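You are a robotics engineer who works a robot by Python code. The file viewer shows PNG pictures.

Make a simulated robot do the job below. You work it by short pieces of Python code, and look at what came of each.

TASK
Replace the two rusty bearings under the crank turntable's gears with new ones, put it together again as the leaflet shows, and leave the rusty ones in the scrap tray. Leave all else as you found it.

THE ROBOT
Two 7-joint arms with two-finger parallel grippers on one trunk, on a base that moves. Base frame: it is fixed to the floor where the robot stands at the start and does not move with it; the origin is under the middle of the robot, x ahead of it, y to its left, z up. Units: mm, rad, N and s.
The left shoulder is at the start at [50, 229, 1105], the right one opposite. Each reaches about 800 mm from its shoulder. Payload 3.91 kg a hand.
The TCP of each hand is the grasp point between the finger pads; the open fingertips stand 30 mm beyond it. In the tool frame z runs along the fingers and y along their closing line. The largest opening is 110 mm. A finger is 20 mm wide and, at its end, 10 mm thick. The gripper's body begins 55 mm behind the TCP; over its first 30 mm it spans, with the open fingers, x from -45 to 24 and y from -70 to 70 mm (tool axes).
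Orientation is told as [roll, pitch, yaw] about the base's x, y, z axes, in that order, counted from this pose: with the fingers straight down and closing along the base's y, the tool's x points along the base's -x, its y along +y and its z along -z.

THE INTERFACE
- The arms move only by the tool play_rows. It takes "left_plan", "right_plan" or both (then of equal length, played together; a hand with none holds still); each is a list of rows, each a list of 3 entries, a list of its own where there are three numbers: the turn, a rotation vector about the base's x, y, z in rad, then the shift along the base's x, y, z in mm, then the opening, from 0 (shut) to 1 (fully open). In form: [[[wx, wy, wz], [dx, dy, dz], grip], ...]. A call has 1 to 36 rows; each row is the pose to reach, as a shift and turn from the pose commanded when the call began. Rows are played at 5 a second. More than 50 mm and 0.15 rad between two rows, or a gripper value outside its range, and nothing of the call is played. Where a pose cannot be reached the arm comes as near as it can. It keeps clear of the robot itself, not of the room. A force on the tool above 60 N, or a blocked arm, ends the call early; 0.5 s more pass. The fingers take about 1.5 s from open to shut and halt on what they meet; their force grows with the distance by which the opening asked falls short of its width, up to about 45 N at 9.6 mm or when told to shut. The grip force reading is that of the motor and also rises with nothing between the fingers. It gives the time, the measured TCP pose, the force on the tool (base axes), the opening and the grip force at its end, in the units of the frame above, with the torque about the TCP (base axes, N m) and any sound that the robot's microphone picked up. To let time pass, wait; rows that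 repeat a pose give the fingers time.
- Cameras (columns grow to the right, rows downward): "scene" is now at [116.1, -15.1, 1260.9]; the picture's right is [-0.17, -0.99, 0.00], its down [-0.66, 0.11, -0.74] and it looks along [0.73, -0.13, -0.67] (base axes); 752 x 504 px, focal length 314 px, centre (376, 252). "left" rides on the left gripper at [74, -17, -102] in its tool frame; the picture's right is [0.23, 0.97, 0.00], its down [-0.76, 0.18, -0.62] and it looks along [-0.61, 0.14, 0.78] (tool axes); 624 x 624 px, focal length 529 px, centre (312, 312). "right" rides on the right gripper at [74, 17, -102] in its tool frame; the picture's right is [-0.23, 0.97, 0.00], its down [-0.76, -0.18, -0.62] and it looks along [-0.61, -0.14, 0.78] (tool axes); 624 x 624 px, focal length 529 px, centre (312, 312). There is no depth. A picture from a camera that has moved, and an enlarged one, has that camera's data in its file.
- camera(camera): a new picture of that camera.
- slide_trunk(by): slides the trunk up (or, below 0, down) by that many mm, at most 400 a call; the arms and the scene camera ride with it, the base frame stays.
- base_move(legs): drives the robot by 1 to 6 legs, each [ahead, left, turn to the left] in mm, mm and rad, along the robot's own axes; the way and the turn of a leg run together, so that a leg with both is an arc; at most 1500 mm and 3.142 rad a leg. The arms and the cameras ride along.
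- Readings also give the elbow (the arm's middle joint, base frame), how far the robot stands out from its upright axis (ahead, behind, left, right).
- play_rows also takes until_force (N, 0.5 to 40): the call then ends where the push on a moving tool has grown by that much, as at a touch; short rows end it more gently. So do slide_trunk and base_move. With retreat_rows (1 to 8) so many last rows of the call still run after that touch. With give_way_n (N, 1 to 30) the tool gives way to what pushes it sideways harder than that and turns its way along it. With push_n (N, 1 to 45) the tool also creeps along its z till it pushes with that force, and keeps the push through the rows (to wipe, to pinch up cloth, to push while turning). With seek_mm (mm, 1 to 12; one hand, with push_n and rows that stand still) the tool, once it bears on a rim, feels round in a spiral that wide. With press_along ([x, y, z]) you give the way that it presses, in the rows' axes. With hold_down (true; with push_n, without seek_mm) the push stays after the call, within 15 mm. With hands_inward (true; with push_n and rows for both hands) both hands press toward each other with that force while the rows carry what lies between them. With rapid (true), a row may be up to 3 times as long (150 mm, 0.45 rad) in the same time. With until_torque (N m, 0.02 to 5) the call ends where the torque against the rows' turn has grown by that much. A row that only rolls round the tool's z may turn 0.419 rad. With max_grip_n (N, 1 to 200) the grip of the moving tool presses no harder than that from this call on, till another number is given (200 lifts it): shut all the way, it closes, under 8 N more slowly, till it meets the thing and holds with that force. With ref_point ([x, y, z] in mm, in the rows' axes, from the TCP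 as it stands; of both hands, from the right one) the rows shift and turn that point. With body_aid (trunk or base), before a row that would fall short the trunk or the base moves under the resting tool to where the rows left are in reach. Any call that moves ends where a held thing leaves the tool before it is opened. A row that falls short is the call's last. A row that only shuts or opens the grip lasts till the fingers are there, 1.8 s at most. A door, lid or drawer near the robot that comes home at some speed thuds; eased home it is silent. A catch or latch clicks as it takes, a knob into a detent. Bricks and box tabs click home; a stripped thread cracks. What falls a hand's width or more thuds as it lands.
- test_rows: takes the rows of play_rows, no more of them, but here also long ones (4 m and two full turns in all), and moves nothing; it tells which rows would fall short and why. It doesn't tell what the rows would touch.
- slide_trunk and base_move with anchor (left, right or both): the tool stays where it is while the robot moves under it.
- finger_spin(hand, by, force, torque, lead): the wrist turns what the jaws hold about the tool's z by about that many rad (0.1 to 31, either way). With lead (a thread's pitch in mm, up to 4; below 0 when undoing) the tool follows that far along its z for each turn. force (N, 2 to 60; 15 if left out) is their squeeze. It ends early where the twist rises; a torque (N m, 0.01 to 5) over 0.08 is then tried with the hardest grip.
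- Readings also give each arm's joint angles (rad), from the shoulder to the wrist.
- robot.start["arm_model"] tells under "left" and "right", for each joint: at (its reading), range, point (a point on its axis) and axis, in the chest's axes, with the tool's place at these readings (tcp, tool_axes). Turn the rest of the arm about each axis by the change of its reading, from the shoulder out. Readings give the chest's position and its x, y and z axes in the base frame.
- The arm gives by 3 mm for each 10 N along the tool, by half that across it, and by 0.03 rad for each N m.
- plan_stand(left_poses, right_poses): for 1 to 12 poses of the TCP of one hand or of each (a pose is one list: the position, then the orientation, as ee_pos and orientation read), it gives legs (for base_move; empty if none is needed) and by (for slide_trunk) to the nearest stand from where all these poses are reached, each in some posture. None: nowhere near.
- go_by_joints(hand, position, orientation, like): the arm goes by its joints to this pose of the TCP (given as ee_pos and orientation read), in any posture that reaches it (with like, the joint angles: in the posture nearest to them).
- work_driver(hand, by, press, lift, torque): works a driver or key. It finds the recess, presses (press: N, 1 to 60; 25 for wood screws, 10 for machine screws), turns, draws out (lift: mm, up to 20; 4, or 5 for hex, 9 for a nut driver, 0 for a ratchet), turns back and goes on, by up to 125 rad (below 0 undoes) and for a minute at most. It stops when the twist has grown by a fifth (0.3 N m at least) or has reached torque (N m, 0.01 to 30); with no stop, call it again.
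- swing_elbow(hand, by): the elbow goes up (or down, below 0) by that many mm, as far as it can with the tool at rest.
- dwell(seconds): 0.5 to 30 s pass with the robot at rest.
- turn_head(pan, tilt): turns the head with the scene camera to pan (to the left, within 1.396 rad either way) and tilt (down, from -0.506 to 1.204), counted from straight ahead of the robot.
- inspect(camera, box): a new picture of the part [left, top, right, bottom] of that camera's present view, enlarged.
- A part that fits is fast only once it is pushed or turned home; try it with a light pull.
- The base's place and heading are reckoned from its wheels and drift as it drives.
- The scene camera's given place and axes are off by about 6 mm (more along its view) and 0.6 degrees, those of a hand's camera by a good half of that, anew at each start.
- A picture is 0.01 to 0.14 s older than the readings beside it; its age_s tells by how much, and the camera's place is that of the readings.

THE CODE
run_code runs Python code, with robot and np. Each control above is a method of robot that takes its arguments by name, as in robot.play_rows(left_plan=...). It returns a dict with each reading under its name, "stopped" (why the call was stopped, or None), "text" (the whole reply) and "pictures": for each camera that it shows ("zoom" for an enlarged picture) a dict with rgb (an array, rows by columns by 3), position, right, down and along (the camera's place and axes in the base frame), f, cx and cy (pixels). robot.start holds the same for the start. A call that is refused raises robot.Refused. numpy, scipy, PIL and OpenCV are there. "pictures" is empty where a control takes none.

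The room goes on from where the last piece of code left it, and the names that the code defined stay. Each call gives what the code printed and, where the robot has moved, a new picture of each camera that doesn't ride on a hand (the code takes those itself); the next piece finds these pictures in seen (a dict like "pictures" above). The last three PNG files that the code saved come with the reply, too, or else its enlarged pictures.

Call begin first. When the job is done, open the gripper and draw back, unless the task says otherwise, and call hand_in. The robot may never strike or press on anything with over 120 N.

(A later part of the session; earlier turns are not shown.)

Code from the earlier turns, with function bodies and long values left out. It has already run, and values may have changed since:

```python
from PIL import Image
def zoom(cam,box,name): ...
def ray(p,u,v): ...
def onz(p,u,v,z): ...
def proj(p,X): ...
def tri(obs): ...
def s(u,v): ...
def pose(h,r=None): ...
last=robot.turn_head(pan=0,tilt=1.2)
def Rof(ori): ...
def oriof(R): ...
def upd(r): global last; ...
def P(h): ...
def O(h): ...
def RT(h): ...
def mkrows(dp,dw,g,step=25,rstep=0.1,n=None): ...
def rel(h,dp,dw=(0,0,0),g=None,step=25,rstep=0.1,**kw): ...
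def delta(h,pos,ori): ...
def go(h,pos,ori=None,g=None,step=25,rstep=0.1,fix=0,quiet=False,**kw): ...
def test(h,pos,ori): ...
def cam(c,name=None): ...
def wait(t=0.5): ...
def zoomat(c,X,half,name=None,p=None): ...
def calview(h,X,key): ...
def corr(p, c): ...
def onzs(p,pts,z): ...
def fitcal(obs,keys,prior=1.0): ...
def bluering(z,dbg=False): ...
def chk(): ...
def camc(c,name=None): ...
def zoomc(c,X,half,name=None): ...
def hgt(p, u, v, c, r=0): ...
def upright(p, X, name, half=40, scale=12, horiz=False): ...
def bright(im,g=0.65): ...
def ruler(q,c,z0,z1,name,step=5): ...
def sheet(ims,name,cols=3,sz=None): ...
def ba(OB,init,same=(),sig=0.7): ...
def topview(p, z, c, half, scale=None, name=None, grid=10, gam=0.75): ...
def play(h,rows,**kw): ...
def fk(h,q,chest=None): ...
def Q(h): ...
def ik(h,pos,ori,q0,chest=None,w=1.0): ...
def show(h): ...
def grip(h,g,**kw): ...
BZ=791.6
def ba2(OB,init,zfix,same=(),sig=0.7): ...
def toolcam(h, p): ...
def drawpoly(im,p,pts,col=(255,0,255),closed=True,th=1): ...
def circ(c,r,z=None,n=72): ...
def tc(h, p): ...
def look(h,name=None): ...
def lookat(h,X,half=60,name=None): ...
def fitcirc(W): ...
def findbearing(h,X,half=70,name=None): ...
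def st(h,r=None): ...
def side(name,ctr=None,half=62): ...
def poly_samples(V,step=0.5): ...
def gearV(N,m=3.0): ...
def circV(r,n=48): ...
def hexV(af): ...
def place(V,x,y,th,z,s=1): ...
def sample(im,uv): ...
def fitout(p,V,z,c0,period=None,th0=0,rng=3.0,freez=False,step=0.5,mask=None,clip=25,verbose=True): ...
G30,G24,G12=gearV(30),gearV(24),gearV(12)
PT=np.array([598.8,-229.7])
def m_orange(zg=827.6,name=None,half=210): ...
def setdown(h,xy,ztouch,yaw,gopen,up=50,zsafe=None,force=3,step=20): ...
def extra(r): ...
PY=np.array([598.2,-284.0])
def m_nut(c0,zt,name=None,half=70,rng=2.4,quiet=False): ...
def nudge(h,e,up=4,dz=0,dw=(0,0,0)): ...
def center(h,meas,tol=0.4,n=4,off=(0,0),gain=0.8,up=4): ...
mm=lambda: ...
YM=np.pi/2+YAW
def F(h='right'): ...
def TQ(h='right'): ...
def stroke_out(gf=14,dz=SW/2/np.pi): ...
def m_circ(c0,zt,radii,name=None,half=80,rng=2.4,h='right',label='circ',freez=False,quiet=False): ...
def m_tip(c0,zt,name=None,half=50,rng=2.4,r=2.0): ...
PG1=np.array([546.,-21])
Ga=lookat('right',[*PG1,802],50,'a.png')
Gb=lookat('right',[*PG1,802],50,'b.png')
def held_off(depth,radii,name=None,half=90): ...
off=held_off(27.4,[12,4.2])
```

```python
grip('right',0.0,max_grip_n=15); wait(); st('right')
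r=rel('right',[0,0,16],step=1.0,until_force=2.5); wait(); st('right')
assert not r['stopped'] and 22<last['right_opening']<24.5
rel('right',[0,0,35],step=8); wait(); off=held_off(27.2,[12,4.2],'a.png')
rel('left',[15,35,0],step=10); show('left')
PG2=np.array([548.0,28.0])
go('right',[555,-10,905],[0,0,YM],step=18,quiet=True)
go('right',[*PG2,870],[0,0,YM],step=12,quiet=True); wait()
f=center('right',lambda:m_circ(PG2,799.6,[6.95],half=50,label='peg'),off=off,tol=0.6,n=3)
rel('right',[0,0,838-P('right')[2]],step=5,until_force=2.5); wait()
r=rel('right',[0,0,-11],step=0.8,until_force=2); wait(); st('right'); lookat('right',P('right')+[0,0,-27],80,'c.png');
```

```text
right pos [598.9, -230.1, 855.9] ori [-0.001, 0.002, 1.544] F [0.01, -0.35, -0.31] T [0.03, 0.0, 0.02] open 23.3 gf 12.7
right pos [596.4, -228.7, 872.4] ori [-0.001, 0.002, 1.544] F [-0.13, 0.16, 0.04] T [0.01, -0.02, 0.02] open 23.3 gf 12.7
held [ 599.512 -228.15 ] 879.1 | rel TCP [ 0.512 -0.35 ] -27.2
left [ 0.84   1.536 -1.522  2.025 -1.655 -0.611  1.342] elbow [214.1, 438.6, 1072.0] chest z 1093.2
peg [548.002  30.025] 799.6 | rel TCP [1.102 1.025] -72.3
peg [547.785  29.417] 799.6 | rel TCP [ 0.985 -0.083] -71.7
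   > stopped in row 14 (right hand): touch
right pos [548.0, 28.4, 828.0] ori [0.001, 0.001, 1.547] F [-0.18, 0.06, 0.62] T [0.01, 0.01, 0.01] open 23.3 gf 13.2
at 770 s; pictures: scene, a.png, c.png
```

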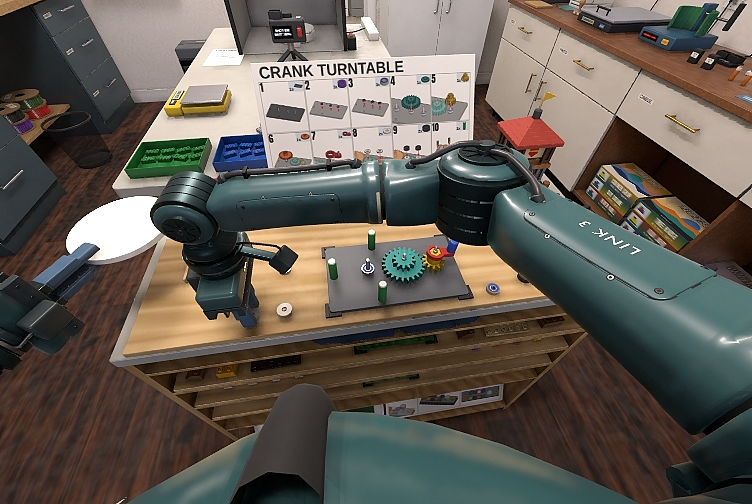

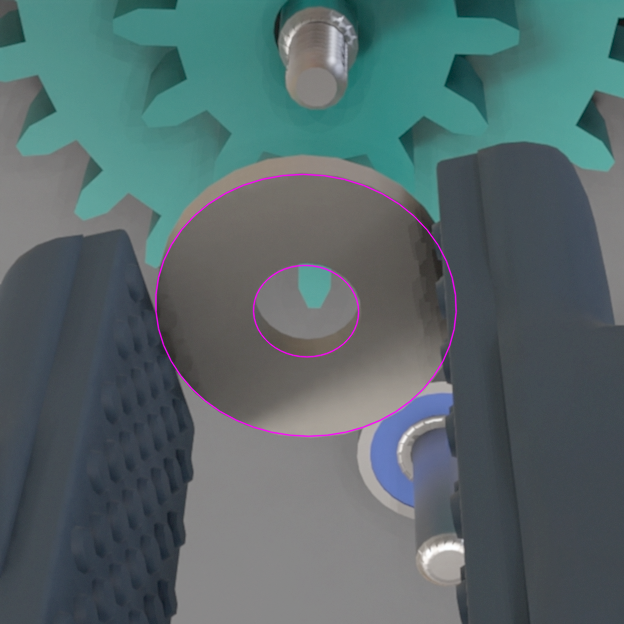

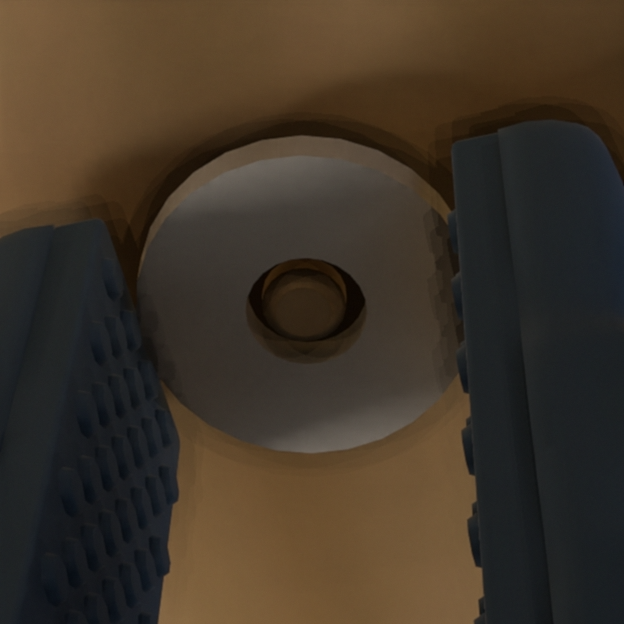

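```python
grip('right',32/110); wait(); rel('right',[0,0,35],step=7); wait()
WS2=m_circ(PG2,802.0,[12,4.2],label='washer on peg',half=60)
go('right',[560,-60,915],[0,0,YM],step=18,quiet=True)
go('right',[*PY,905],[0,0,YM],g=42/110,step=18,quiet=True); wait()
CR0=lookat('right',[PY[0],PY[1]-5,836],100,'a.png')
f=m_tip(PY,849.5)
go('right',[f[0],f[1],875],[0,0,YM],step=6,quiet=True); wait()
f=center('right',lambda:m_tip(PY,849.5),tol=0.6,n=3)
rel('right',[0,0,859.3-P('right')[2]],step=2,until_force=2.5); wait(); st('right'); m_tip(PY,849.5)
lookat('right',[PY[0],PY[1]-5,836],110,'b.png'); zoom('scene',[405,225,475,272],'c.png');
```

```text
washer on peg [548.591  30.326] 802.0 | rel TCP [0.791 1.426] -60.7
stud tip [ 597.944 -282.652] 849.5 | rel TCP [-0.356  2.248] -55.0
stud tip [ 597.494 -282.895] 849.5 | rel TCP [-1.106 -1.695] -24.3
stud tip [ 597.834 -283.43 ] 849.5 | rel TCP [ 0.234 -0.03 ] -24.5
right pos [594.7, -283.8, 860.0] ori [0.008, 0.001, 1.549] F [0.06, 0.27, -0.18] T [0.01, 0.01, 0.0] open 42.3 gf 0.0
stud tip [ 596.394 -283.147] 849.5 | rel TCP [1.694 0.653] -10.5
at 784 s; pictures: scene, a.png, b.png, c.png
```

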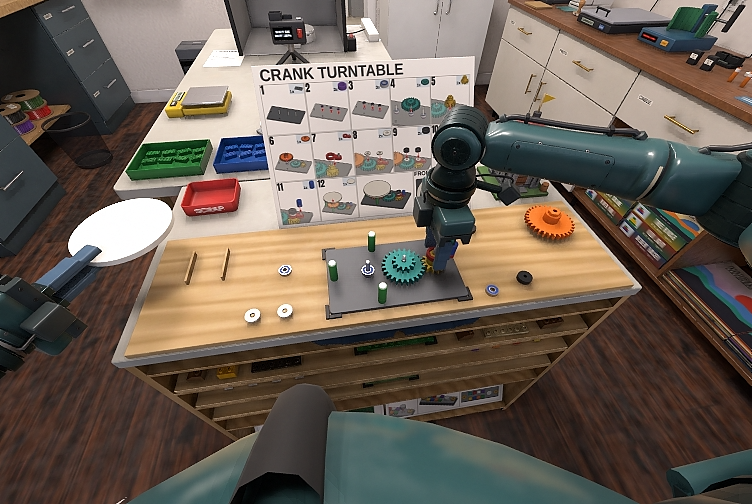

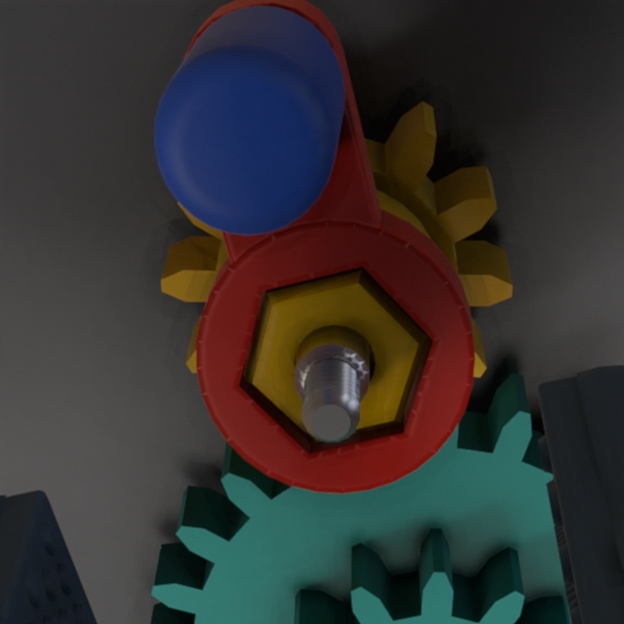

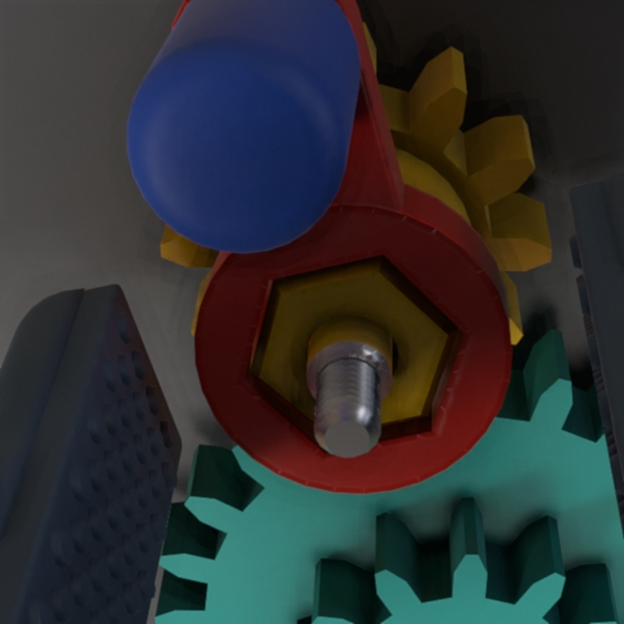

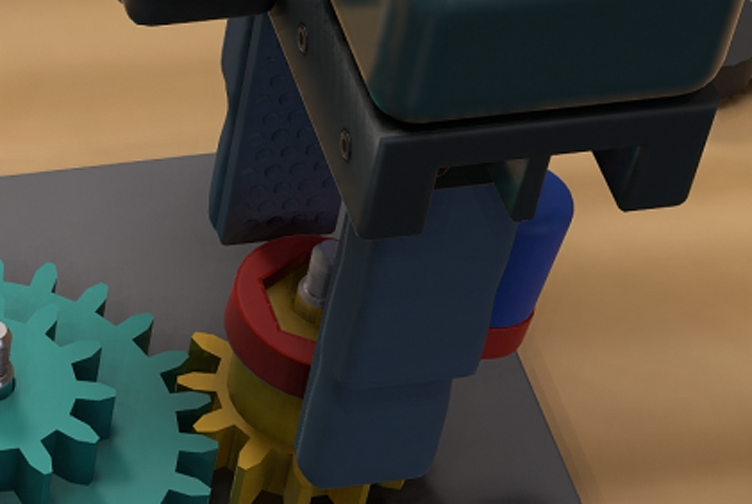

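```python
f=center('right',lambda:m_tip(PY,849.5),tol=0.6,n=4,up=3)
grip('right',0.0,max_grip_n=22); wait(); st('right')
r=rel('right',[0,0,28],step=1.2,until_force=2.5); wait(); st('right')
lookat('right',P('right')+[0,-5,-24],110,'a.png'); zoom('scene',[405,215,485,269],'b.png');
```

```text
stud tip [ 596.393 -283.151] 849.5 | rel TCP [1.693 0.649] -10.5
stud tip [ 596.875 -283.186] 849.5 | rel TCP [0.475 0.614] -11.5
stud tip [ 597.574 -282.693] 849.5 | rel TCP [-0.926 -0.293] -10.8
stud tip [ 598.472 -282.546] 849.5 | rel TCP [-0.028  0.354] -10.3
right pos [598.5, -282.9, 859.8] ori [0.008, 0.001, 1.549] F [0.08, 0.12, 0.34] T [0.01, -0.01, 0.03] open 30.9 gf 20.3
right pos [598.4, -281.3, 888.1] ori [0.008, 0.001, 1.549] F [-0.18, -0.3, -0.24] T [0.0, 0.01, 0.0] open 30.9 gf 20.9
at 796 s; pictures: scene, a.png, b.png
```

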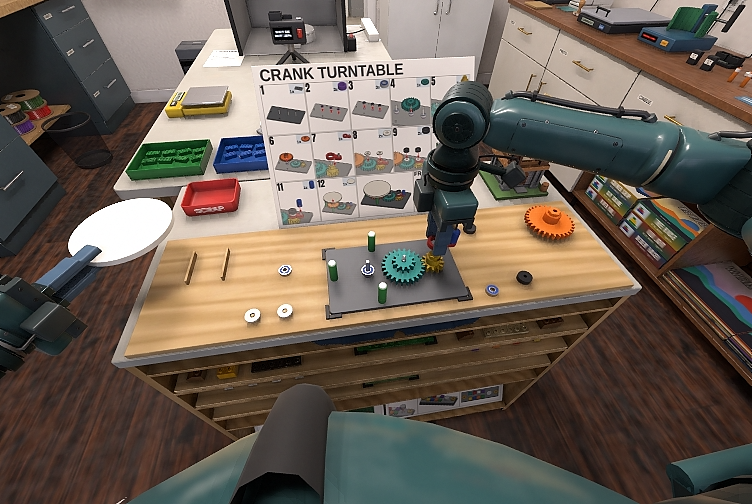

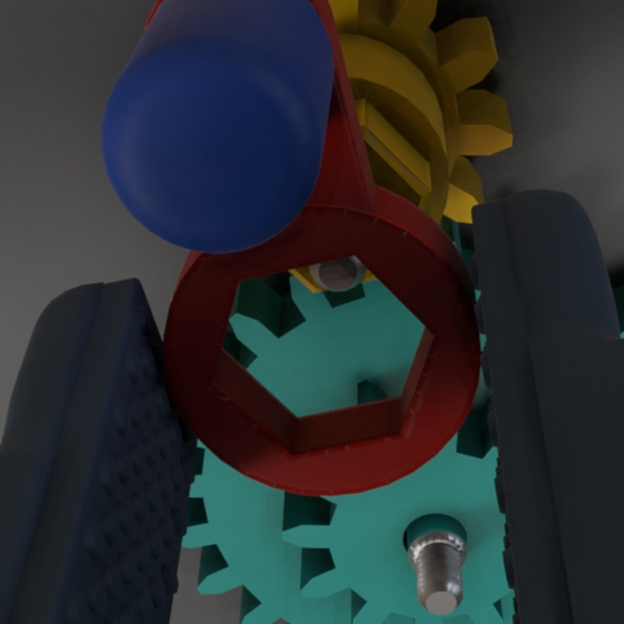

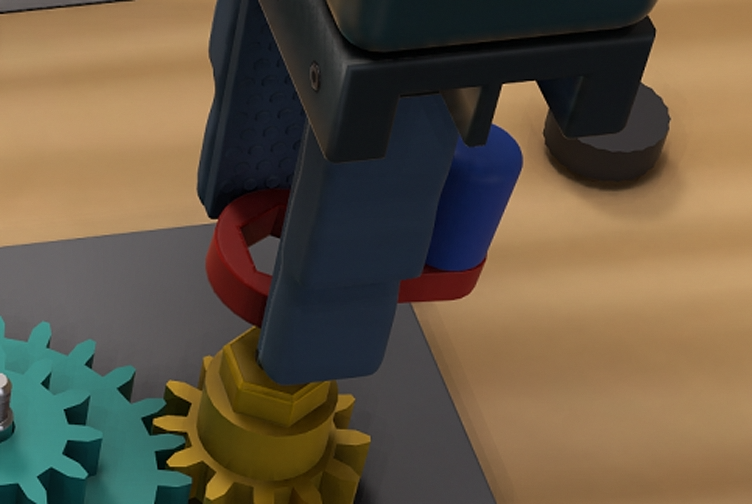

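```python
rel('right',[0,0,15],step=8)
setdown('right',[613,-415],824.5,YM,44,up=50,force=3)
CRp=lookat('right',[613,-425,800],100,'a.png')
go('right',[600,-380,905],[0,0,YM],step=15,quiet=True)
go('right',[*PY,895],[0,0,YM],g=38/110,step=15,quiet=True); wait()
def m_gear(V,N,c0,zg,th0,name=None,half=110,rng=2.4,freez=True,label='gear'):
    z=lookat('right',[*c0[:2],zg],half); f=fitout(z,V,zg,c0,2*np.pi/N,np.radians(th0),rng=rng,freez=freez,verbose=False)
    if name:
        im=bright(z['rgb']).copy(); drawpoly(im,z,place(V,*f)); Image.fromarray(im).save(name)
    print(label,f[:2],'th',round(np.degrees(f[2]),2),'z',round(f[3],2),'| rel TCP',f[:2]-P('right')[:2],round(f[3]-P('right')[2],2))
    return f
fy=m_gear(G12,12,PY,815.5,73.7,'b.png',label='yellow'); ft=m_gear(G24,24,PT,815.5,-91.3,'c.png',half=140,label='teal'); m_tip(PY,849.5)
```

```text
> stopped in row 12 (right hand): touch
right pos [614.7, -412.7, 821.8] ori [0.0, 0.001, 1.549] F [-0.1, 0.2, 0.0] T [-0.05, -0.01, 0.01] open 30.9 gf 20.4
yellow [ 597.24  -282.654] th 73.86 z 816.33 | rel TCP [ 1.24  -1.254] -76.87
teal [ 598.52  -228.469] th -91.4 z 816.21 | rel TCP [ 2.52  52.931] -76.99
stud tip [ 597.468 -282.128] 849.5 | rel TCP [ 1.468 -0.728] -43.7
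at 812 s; pictures: scene, a.png, b.png, c.png
```

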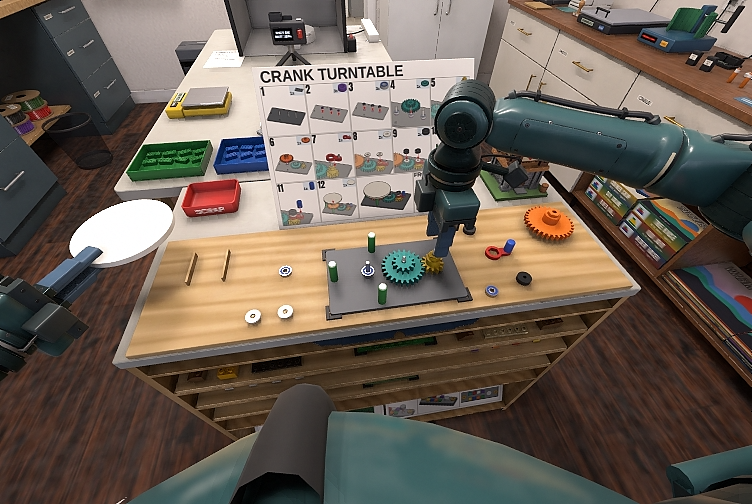

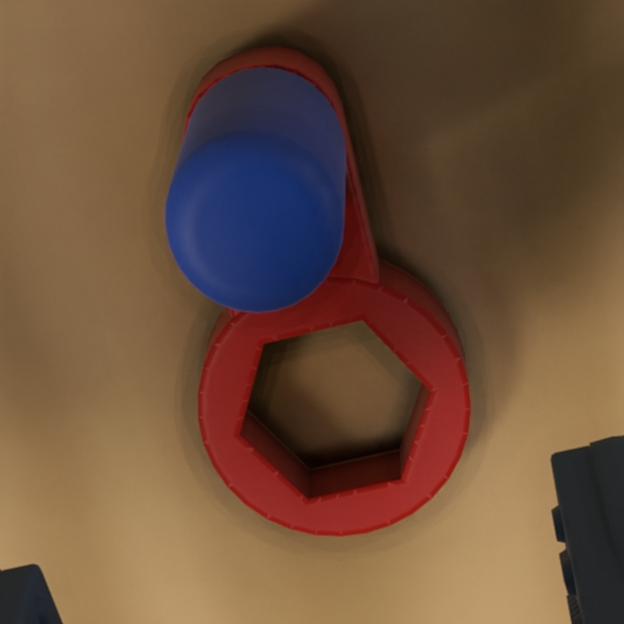

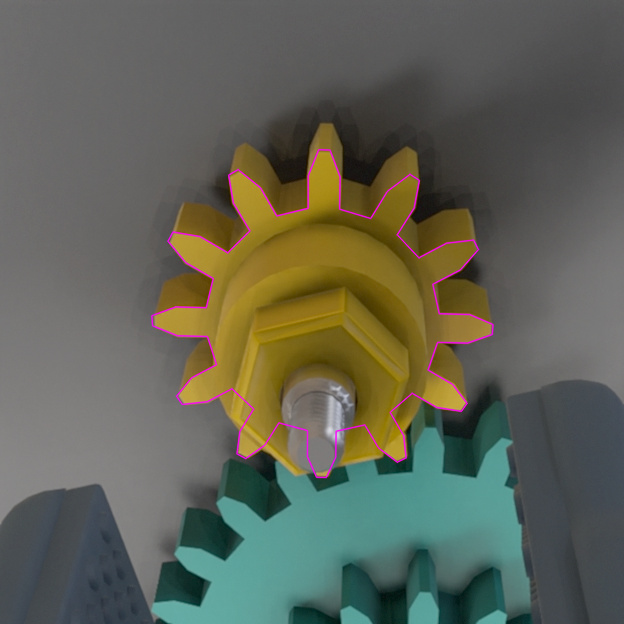

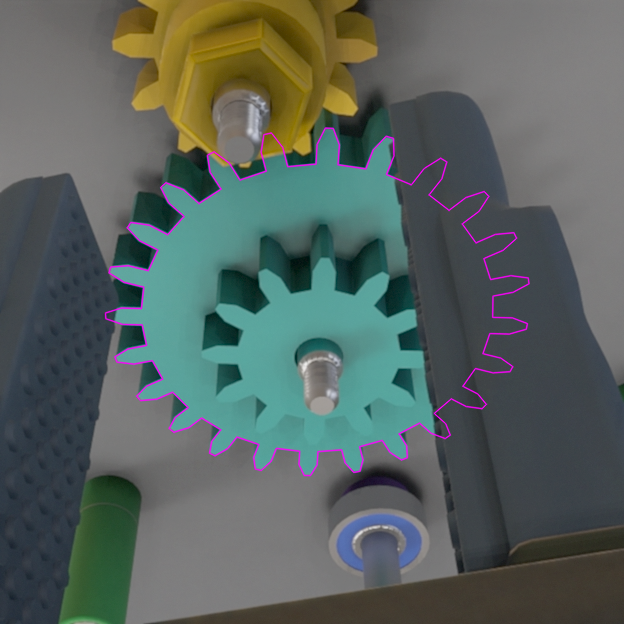

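```python
go('right',[597.5,-283,865],[0,0,YM],step=6,quiet=True); wait()
f=m_gear(G12,12,PY,815.5,73.7,label='yellow'); e=f[:2]-P('right')[:2]
rel('right',[e[0],e[1],847.5-P('right')[2]],step=3,until_force=2.5); wait(); st('right')
f=center('right',lambda:m_gear(G12,12,PY,815.5,73.7,'a.png',half=130,label='yellow'),tol=0.5,n=4,up=3)
grip('right',0.0,max_grip_n=22); wait(); st('right'); YE_grip=(P('right'),O('right'))
for d in (10,20,22):
    r=rel('right',[0,0,d],step=1.5,until_force=2.5); stp=r['stopped']; wait(); st('right')
    if stp: break
zoom('scene',[395,225,475,279],'b.png');
```

```text
yellow [ 597.609 -282.794] th 74.04 z 815.71 | rel TCP [-0.991  0.906] -47.99
right pos [596.6, -283.5, 849.1] ori [-0.001, 0.002, 1.549] F [0.26, -0.23, 0.32] T [-0.02, 0.05, -0.02] open 38.2 gf 0.0
yellow [ 596.775 -283.422] th 74.1 z 815.14 | rel TCP [0.175 0.078] -33.96
right pos [596.7, -283.7, 849.3] ori [-0.006, -0.007, 1.549] F [-0.06, 0.12, 0.2] T [0.03, -0.01, 0.01] open 24.1 gf 20.1
right pos [598.4, -282.8, 857.8] ori [-0.003, -0.006, 1.548] F [-0.38, 0.48, 0.07] T [0.02, 0.01, -0.01] open 24.1 gf 19.8
   > stopped in row 7 (right hand): touch
right pos [598.5, -283.1, 864.0] ori [-0.003, -0.006, 1.548] F [-0.2, 0.5, -0.19] T [0.02, 0.03, -0.02] open 24.1 gf 19.8
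at 822 s; pictures: scene, a.png, b.png
```

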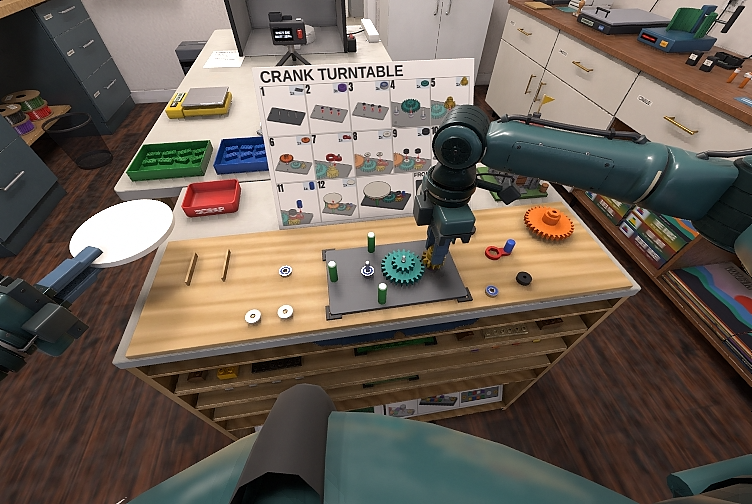

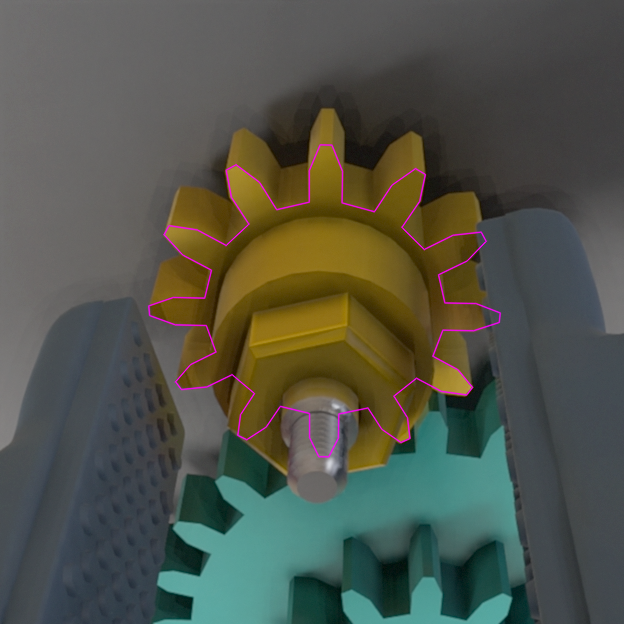

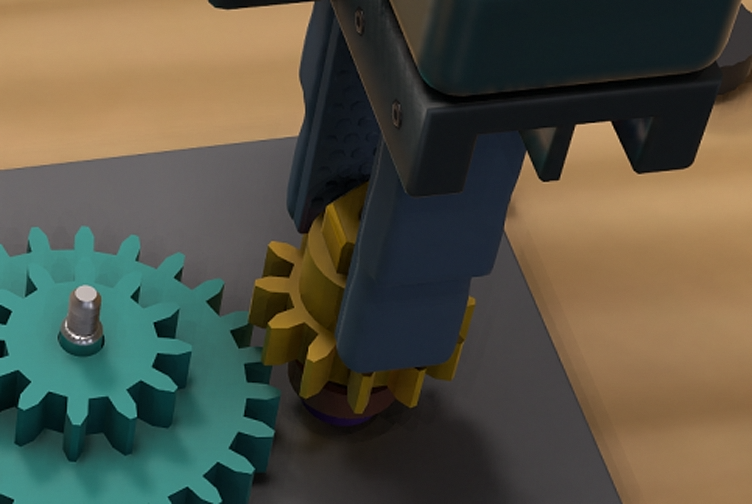

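```python
for d in (18,18):
    r=rel('right',[0,0,d],step=1.5,until_force=3); stp=r['stopped']; wait(); st('right')
    if stp: break
zoom('scene',[395,215,485,275],'b.png')
fy=m_gear(G12,12,P('right'),P('right')[2]-34,73.7,'a.png',half=130,label='held yellow')
```

```text
right pos [597.2, -282.3, 882.8] ori [-0.003, -0.006, 1.548] F [-0.3, 0.04, -0.2] T [-0.01, 0.01, 0.0] open 24.1 gf 19.5
right pos [597.9, -283.5, 898.4] ori [-0.003, -0.006, 1.548] F [-0.18, 0.1, -0.14] T [-0.02, 0.0, 0.01] open 24.1 gf 19.1
held yellow [ 598.343 -283.485] th 73.97 z 864.8 | rel TCP [0.443 0.015] -33.6
at 829 s; pictures: scene, b.png, a.png
```

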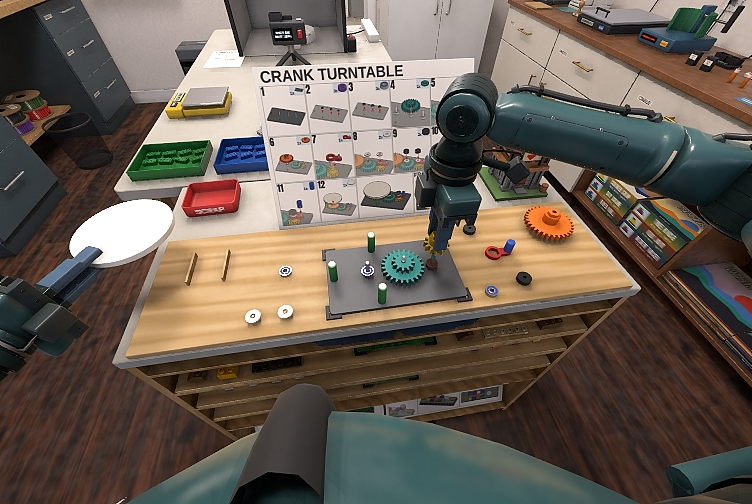

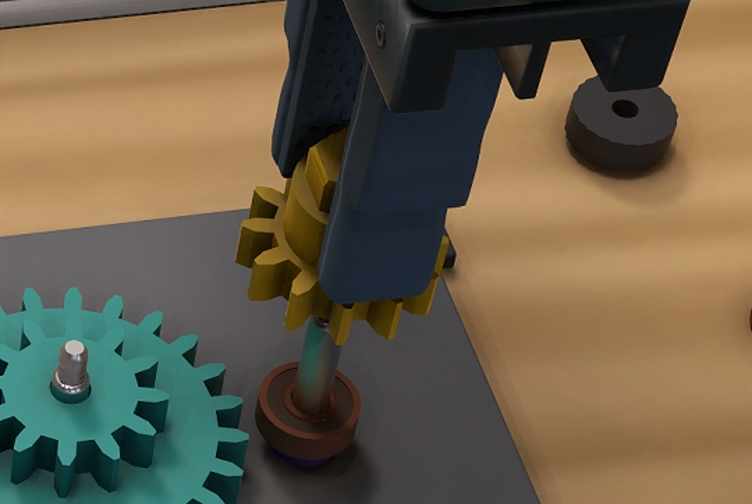

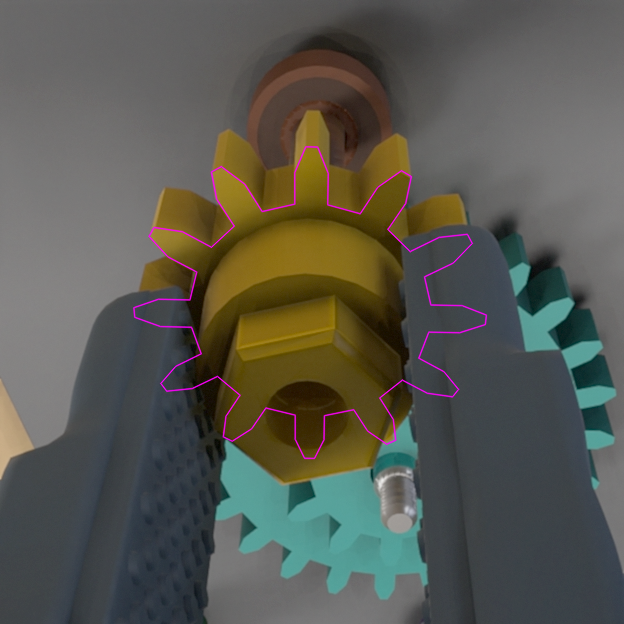

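```python
rel('right',[0,0,25],step=6)
setdown('right',[690,-458],837,YM,38,up=55)
YE_park=m_gear(G12,12,[690,-458],BZ+12,73.7,'a.png',label='yellow')
go('right',[660,-400,915],[0,0,YM],step=18,quiet=True)
go('right',[*PT,895],[0,0,YM],g=54/110,step=18,quiet=True); wait()
ft=m_gear(G24,24,PT,815.5,-91.3,half=150,label='teal'); fs=m_gear(G12,12,PT,827,-76.3,'b.png',label='teal small'); m_tip(PT,839)
```

```text
> stopped in row 11 (right hand): touch
right pos [691.5, -458.1, 837.2] ori [0.003, 0.002, 1.548] F [0.0, -0.4, 0.1] T [0.0, 0.04, 0.01] open 24.1 gf 19.9
yellow [ 690.54  -457.072] th 73.61 z 802.26 | rel TCP [-0.96  -1.372] -89.44
teal [ 599.293 -228.844] th -91.25 z 816.65 | rel TCP [ 2.393 -0.144] -76.55
teal small [ 599.348 -228.725] th -76.26 z 827.31 | rel TCP [ 2.448 -0.025] -65.89
stud tip [ 599.513 -227.684] 839.0 | rel TCP [2.613 1.016] -54.2
at 847 s; pictures: scene, a.png, b.png
```

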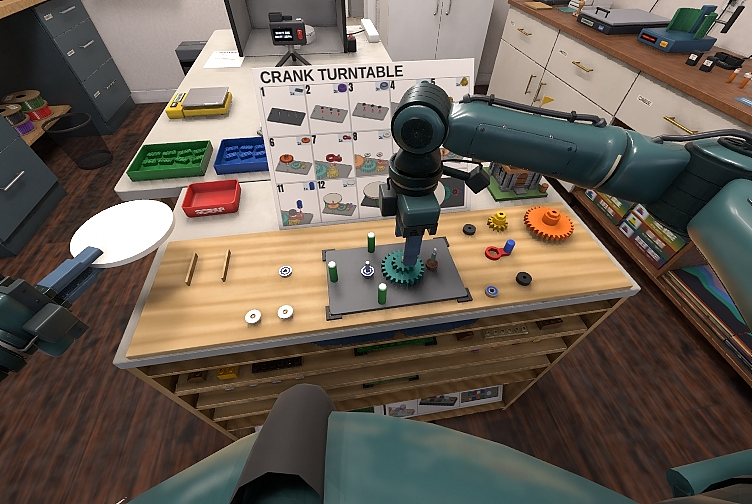

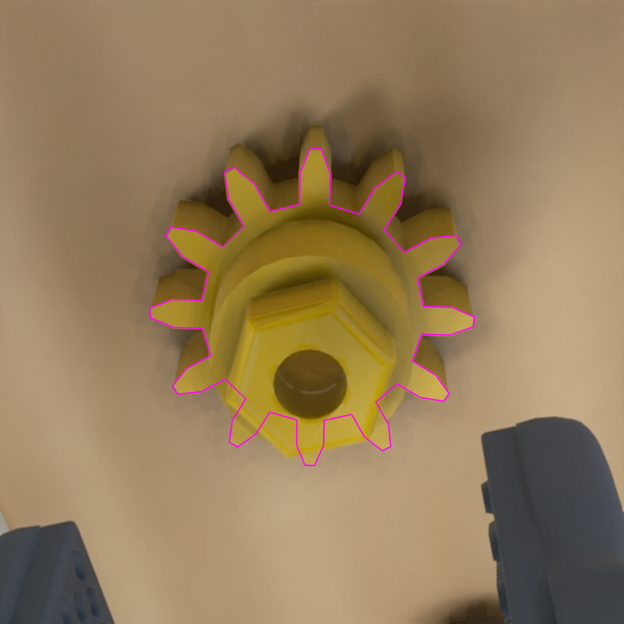

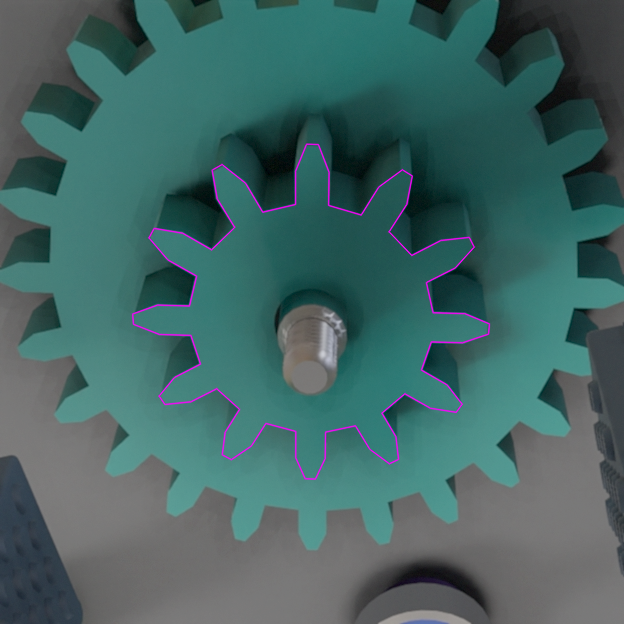

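```python
mt=lambda:m_gear(G12,12,PT,827,-76.3,half=125,label='teal small')
e=fs[:2]-P('right')[:2]
rel('right',[e[0],e[1],865-P('right')[2]],step=6); wait(); f=mt(); e=f[:2]-P('right')[:2]
rel('right',[e[0],e[1],847.5-P('right')[2]],step=3,until_force=2.5); wait(); st('right')
f=center('right',mt,tol=0.5,n=4,up=3)
grip('right',0.0,max_grip_n=22); wait(); st('right')
for d in (10,18,16):
    r=rel('right',[0,0,d],step=1.5,until_force=3); stp=r['stopped']; wait(); st('right')
    if stp: break
zoom('scene',[365,215,455,275],'b.png'); look('right','a.png');
```

```text
teal small [ 599.556 -229.724] th -76.28 z 827.19 | rel TCP [-0.844 -0.524] -38.11
right pos [599.2, -229.7, 845.6] ori [-0.009, -0.006, 1.547] F [-0.02, -0.01, 0.25] T [-0.03, -0.01, 0.0] open 53.9 gf 0.0
teal small [ 598.207 -229.211] th -76.28 z 826.6 | rel TCP [-0.993  0.489] -19.0
teal small [ 599.444 -230.624] th -76.29 z 826.58 | rel TCP [-0.156 -0.224] -19.42
right pos [599.4, -230.4, 846.1] ori [-0.007, -0.005, 1.547] F [-0.28, 0.02, 0.08] T [-0.01, 0.06, 0.02] open 39.3 gf 22.0
right pos [599.9, -228.8, 855.5] ori [-0.002, -0.003, 1.549] F [-2.62, -0.53, -1.11] T [-0.01, 0.09, -0.03] open 39.3 gf 21.8
right pos [598.8, -228.6, 875.2] ori [-0.008, -0.006, 1.548] F [-0.2, 0.05, -0.35] T [0.02, 0.0, -0.02] open 39.3 gf 21.3
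right pos [598.1, -228.6, 891.8] ori [-0.006, -0.003, 1.549] F [-0.15, -0.21, -0.7] T [0.0, 0.0, -0.01] open 39.3 gf 21.3
at 862 s; pictures: scene, b.png, a.png
```

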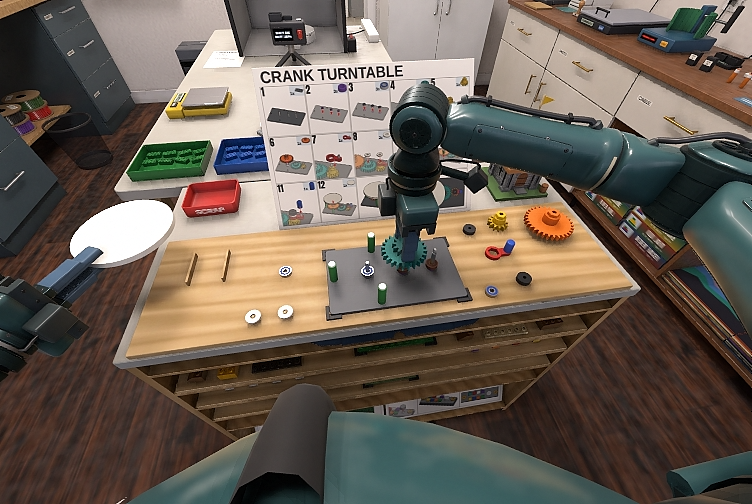

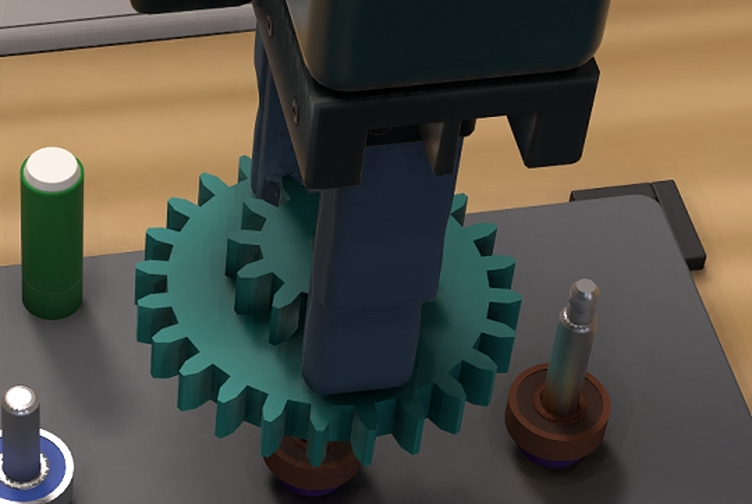

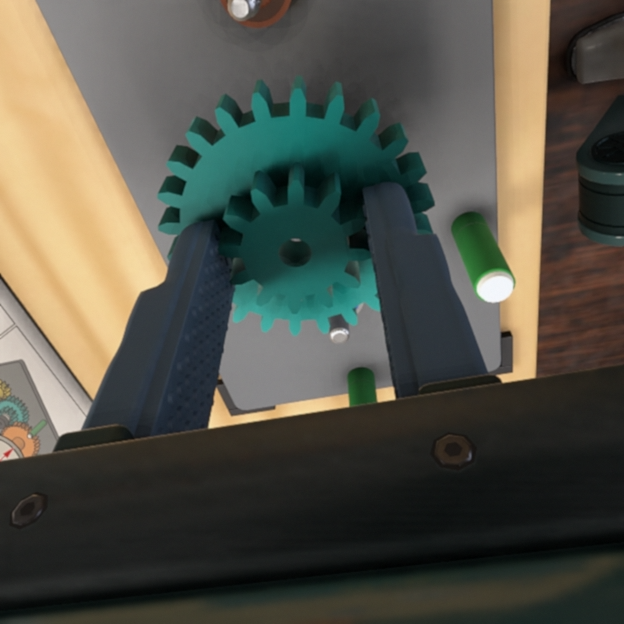

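```python
rel('right',[0,0,35],step=7)
setdown('right',[556,-535],834,YM,54,up=55)
TE_park=m_gear(G12,12,[556,-535],BZ+23,-76.3,'a.png',half=125,label='teal small')
go('right',[580,-420,915],[0,0,0.8],g=36/110,step=18,quiet=True)
go('right',[585,-250,905],[0,0,0],step=18,quiet=True); wait(); show('right')
A_=[lookat('right',[*c,825],70) for c in (PY,PT)]
go('right',[598,-275,900],[0,0,YM],step=18,quiet=True); wait()
B_=[lookat('right',[*c,825],70) for c in (PY,PT)]
sheet([bright(z['rgb']) for z in A_+B_],'b.png',2)
```

```text
> stopped in row 11 (right hand): touch
right pos [556.0, -532.9, 833.0] ori [-0.002, -0.003, 1.549] F [-0.5, 0.1, 0.7] T [0.03, 0.01, 0.02] open 39.3 gf 21.6
teal small [ 556.    -533.434] th -76.34 z 812.83 | rel TCP [0.5   0.566] -73.27
right [ 1.346  0.681 -1.326  1.838  1.428 -1.714  1.127] elbow [437.3, -511.2, 1057.1] chest z 1108.1
at 886 s; pictures: scene, a.png, b.png
```

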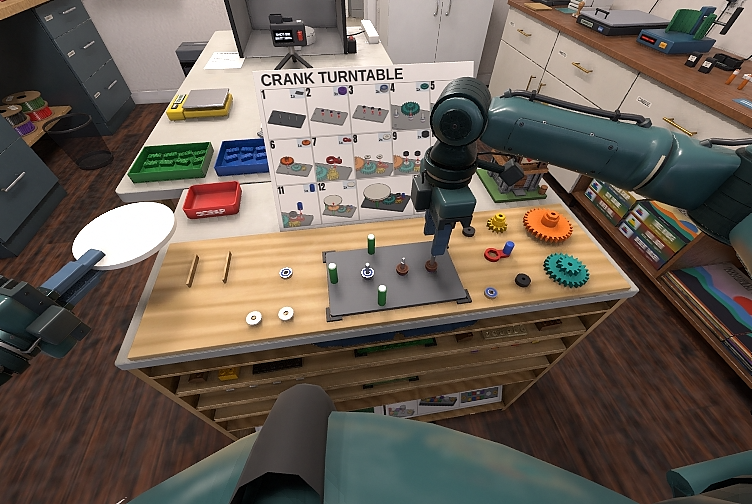

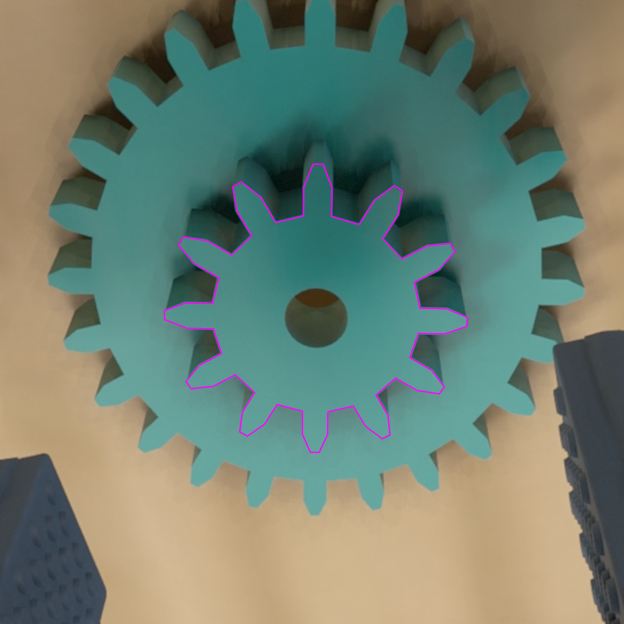

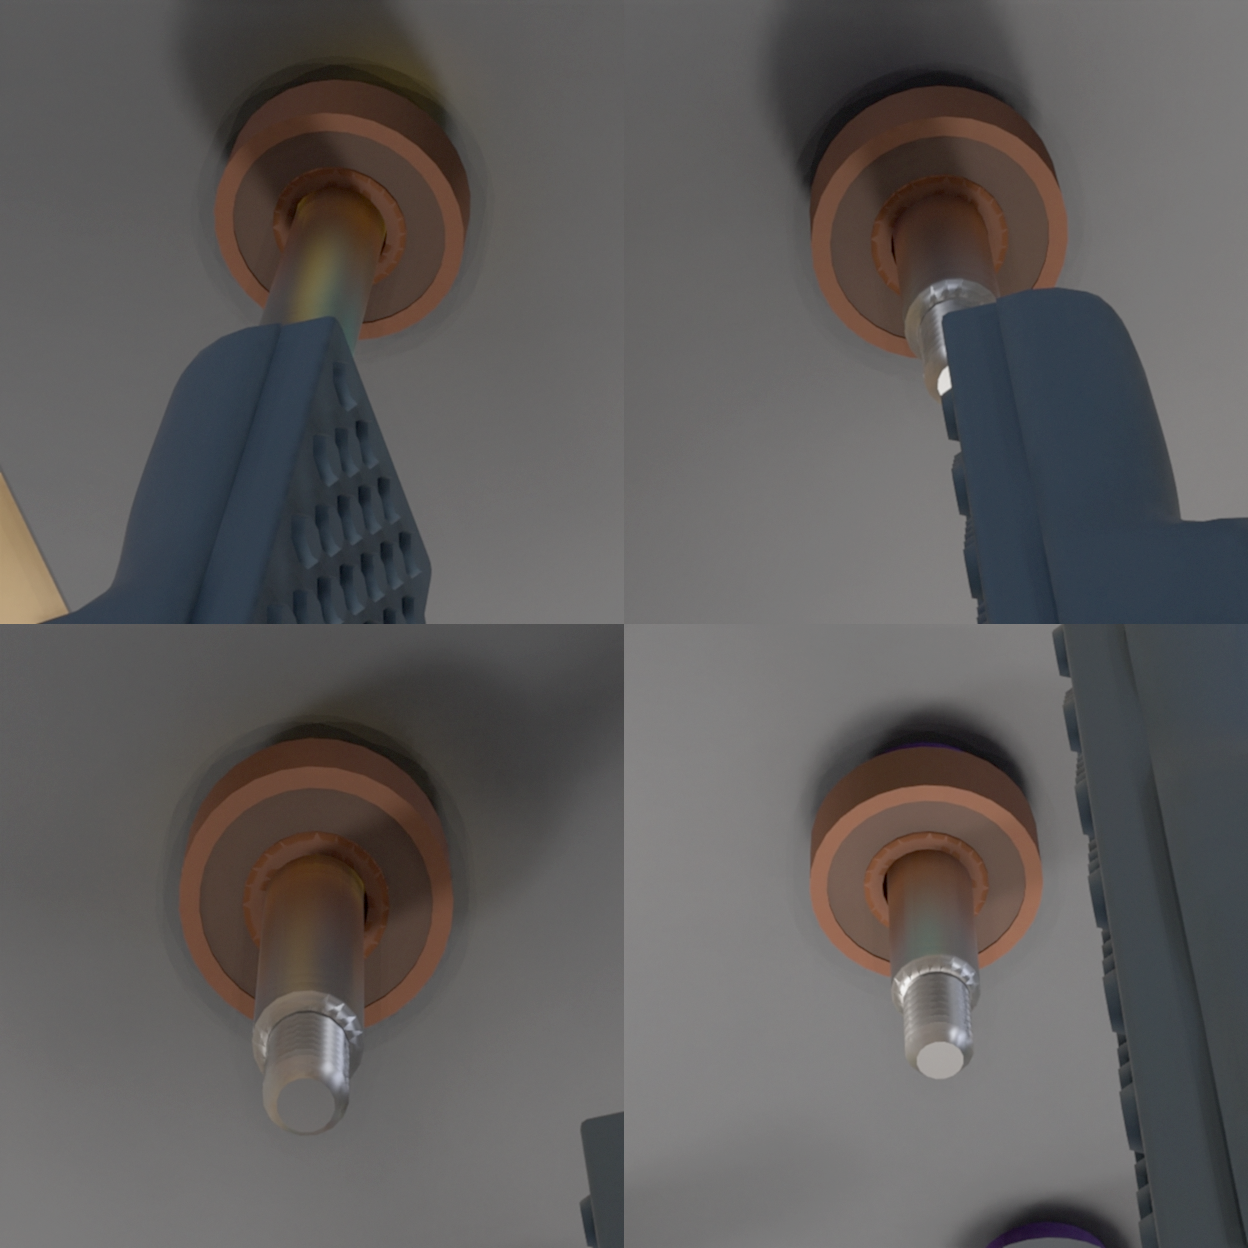

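```python
X,e=tri([(A_[0],340,228),(B_[0],316,896-624)]);print(X,e)
X,e=tri([(A_[1],939-624,238),(B_[1],926-624,882-624)]);print(X,e)
for z,c in ((A_[0],PY),(B_[0],PY),(A_[1],PT),(B_[1],PT)): fitout(z,circV(9.3),813,c,rng=2.4,freez=True)
```

```text
[ 597.768 -282.849  811.798] [0.8464634589723243, 0.8464634589723717]
[ 599.243 -228.145  812.188] [1.1190159436421554, 1.1190159436422829]
fit [ 595.357 -282.069] th deg 0.0 z 815.97 score 0.757
fit [ 598.233 -283.122] th deg 0.0 z 816.08 score 0.792
fit [ 596.924 -228.584] th deg 0.0 z 815.82 score 0.698
fit [ 599.73  -229.946] th deg 0.0 z 816.98 score 0.863
at 886 s; pictures: none, as the robot has not moved
```

```python
def m_brg(c0,zt,name=None,half=80,label='bearing'): return m_circ(c0,zt,[11.0,9.3],name,half,label=label)
def m_post(c0,zt,name=None): return m_tip(c0,zt,name)
go('right',[*PY,880],[0,0,YM],step=8,quiet=True); wait()
f=m_tip(PY,850); e=f[:2]-P('right')[:2]
rel('right',[e[0],e[1],836-P('right')[2]],step=4,until_force=2.5); wait(); st('right')
f=center('right',lambda:m_circ(PY,812.8,[9.3,11],'a.png',label='seal',half=80),tol=0.5,n=4,up=3)
grip('right',0.0,max_grip_n=18); wait(); st('right')
for d in (12,18,20):
    r=rel('right',[0,0,d],step=1.5,until_force=3); stp=r['stopped']; wait(); st('right')
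    if stp: break
zoom('scene',[395,225,475,279],'b.png'); lookat('right',P('right')+[0,0,-23],110,'c.png');
```

```text
stud tip [ 596.995 -286.526] 850.0 | rel TCP [-1.005 -3.026] -28.5
right pos [597.6, -286.2, 838.2] ori [0.004, 0.0, 1.548] F [-0.35, -0.23, -0.04] T [-0.01, 0.02, 0.01] open 36.3 gf 0.1
seal [ 598.725 -282.736] 812.8 | rel TCP [1.125 3.464] -25.4
seal [ 598.491 -281.902] 812.8 | rel TCP [0.291 0.598] -24.3
seal [ 598.47  -281.947] 812.8 | rel TCP [0.07  0.353] -24.5
right pos [598.6, -282.3, 837.3] ori [0.004, 0.0, 1.548] F [0.36, -0.17, 0.17] T [-0.01, 0.03, 0.0] open 21.2 gf 14.7
right pos [598.4, -282.8, 850.0] ori [0.008, -0.001, 1.548] F [-2.35, 0.24, -1.05] T [0.03, 0.05, 0.01] open 21.2 gf 14.6
   > stopped in row 5 (right hand): touch
right pos [599.1, -283.1, 853.1] ori [0.007, 0.0, 1.55] F [-0.77, 0.25, -0.35] T [0.02, 0.03, 0.0] open 21.2 gf 14.8
at 900 s; pictures: scene, a.png, b.png, c.png
```

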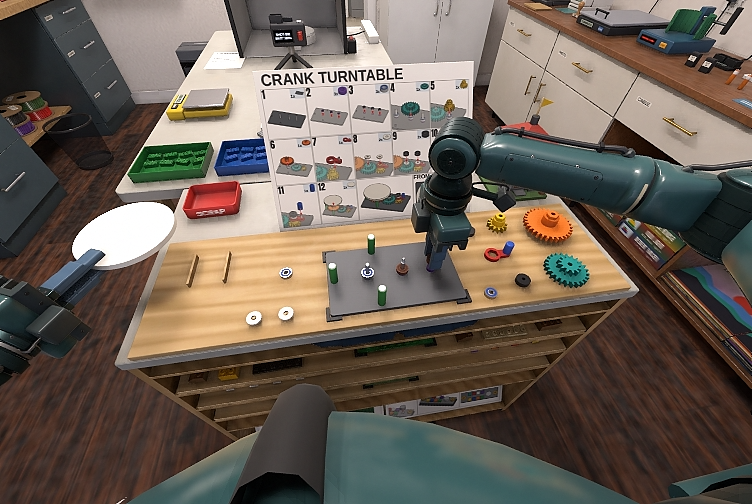

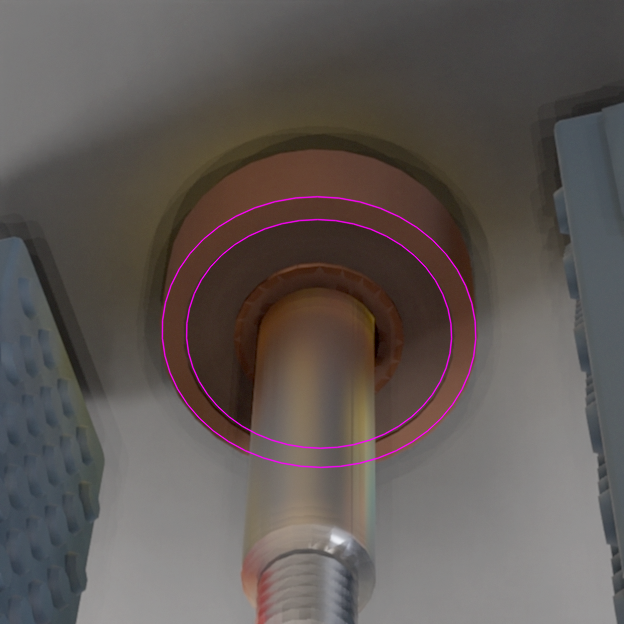

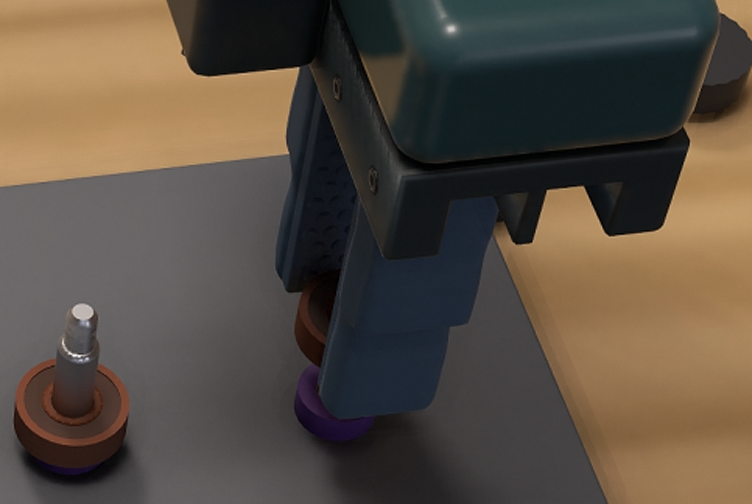

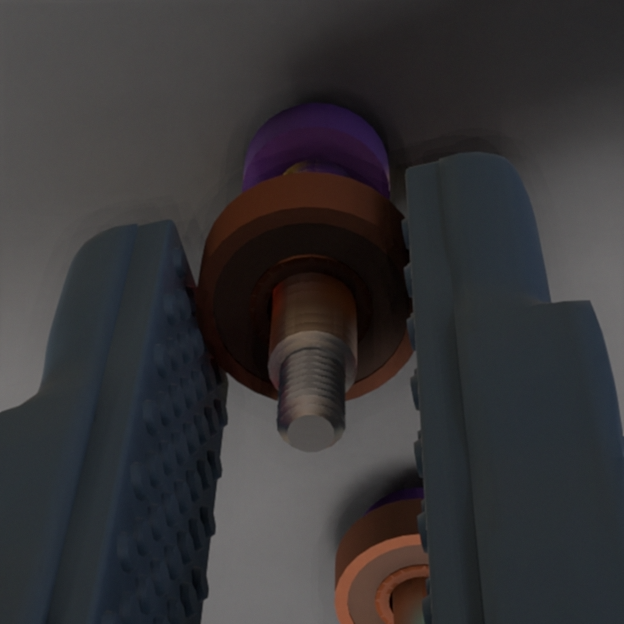

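```python
def slide(h,dz,seg=8,force=3,step=1.3,tries=4):
    z1=P(h)[2]+dz; bad=0
    while abs(z1-P(h)[2])>1.5:
        f=F(h); e=np.where(np.abs(f[:2])>0.7,f[:2]/6.7,0); e=np.clip(e,-0.8,0.8)
        d=np.clip(z1-P(h)[2],-seg,seg)
        r=rel(h,[e[0],e[1],d],step=step,until_force=force); stp=r['stopped']; wait()
        print('  ',P(h),F(h),'touch' if stp else '')
        if stp:
            bad+=1
            if bad>=tries or abs(F(h)[2])>2.0: return False
    return True
if slide('right',36):
    rel('right',[0,0,20],step=7); wait(); lookat('right',P('right')+[0,0,-23],110,'c.png')
    go('right',[600,-100,908],[0,0,YM],step=18,quiet=True)
    test('right',[640,40,825],[0,0,YM])
```

```text
[ 598.2 -282.3  862.1] [-0.69  0.1  -0.16] 
   [ 598.1 -283.2  869. ] [-0.59  0.13 -0.17] 
   [ 598.5 -283.7  877.2] [-0.2  -0.28  0.  ] 
   [ 598.6 -283.2  886.9] [ 0.19  0.38 -0.04] 
   [ 599.3 -284.1  889.2] [-0.24  0.17 -0.47] 
every row is in reach
at 915 s; pictures: scene, c.png
```

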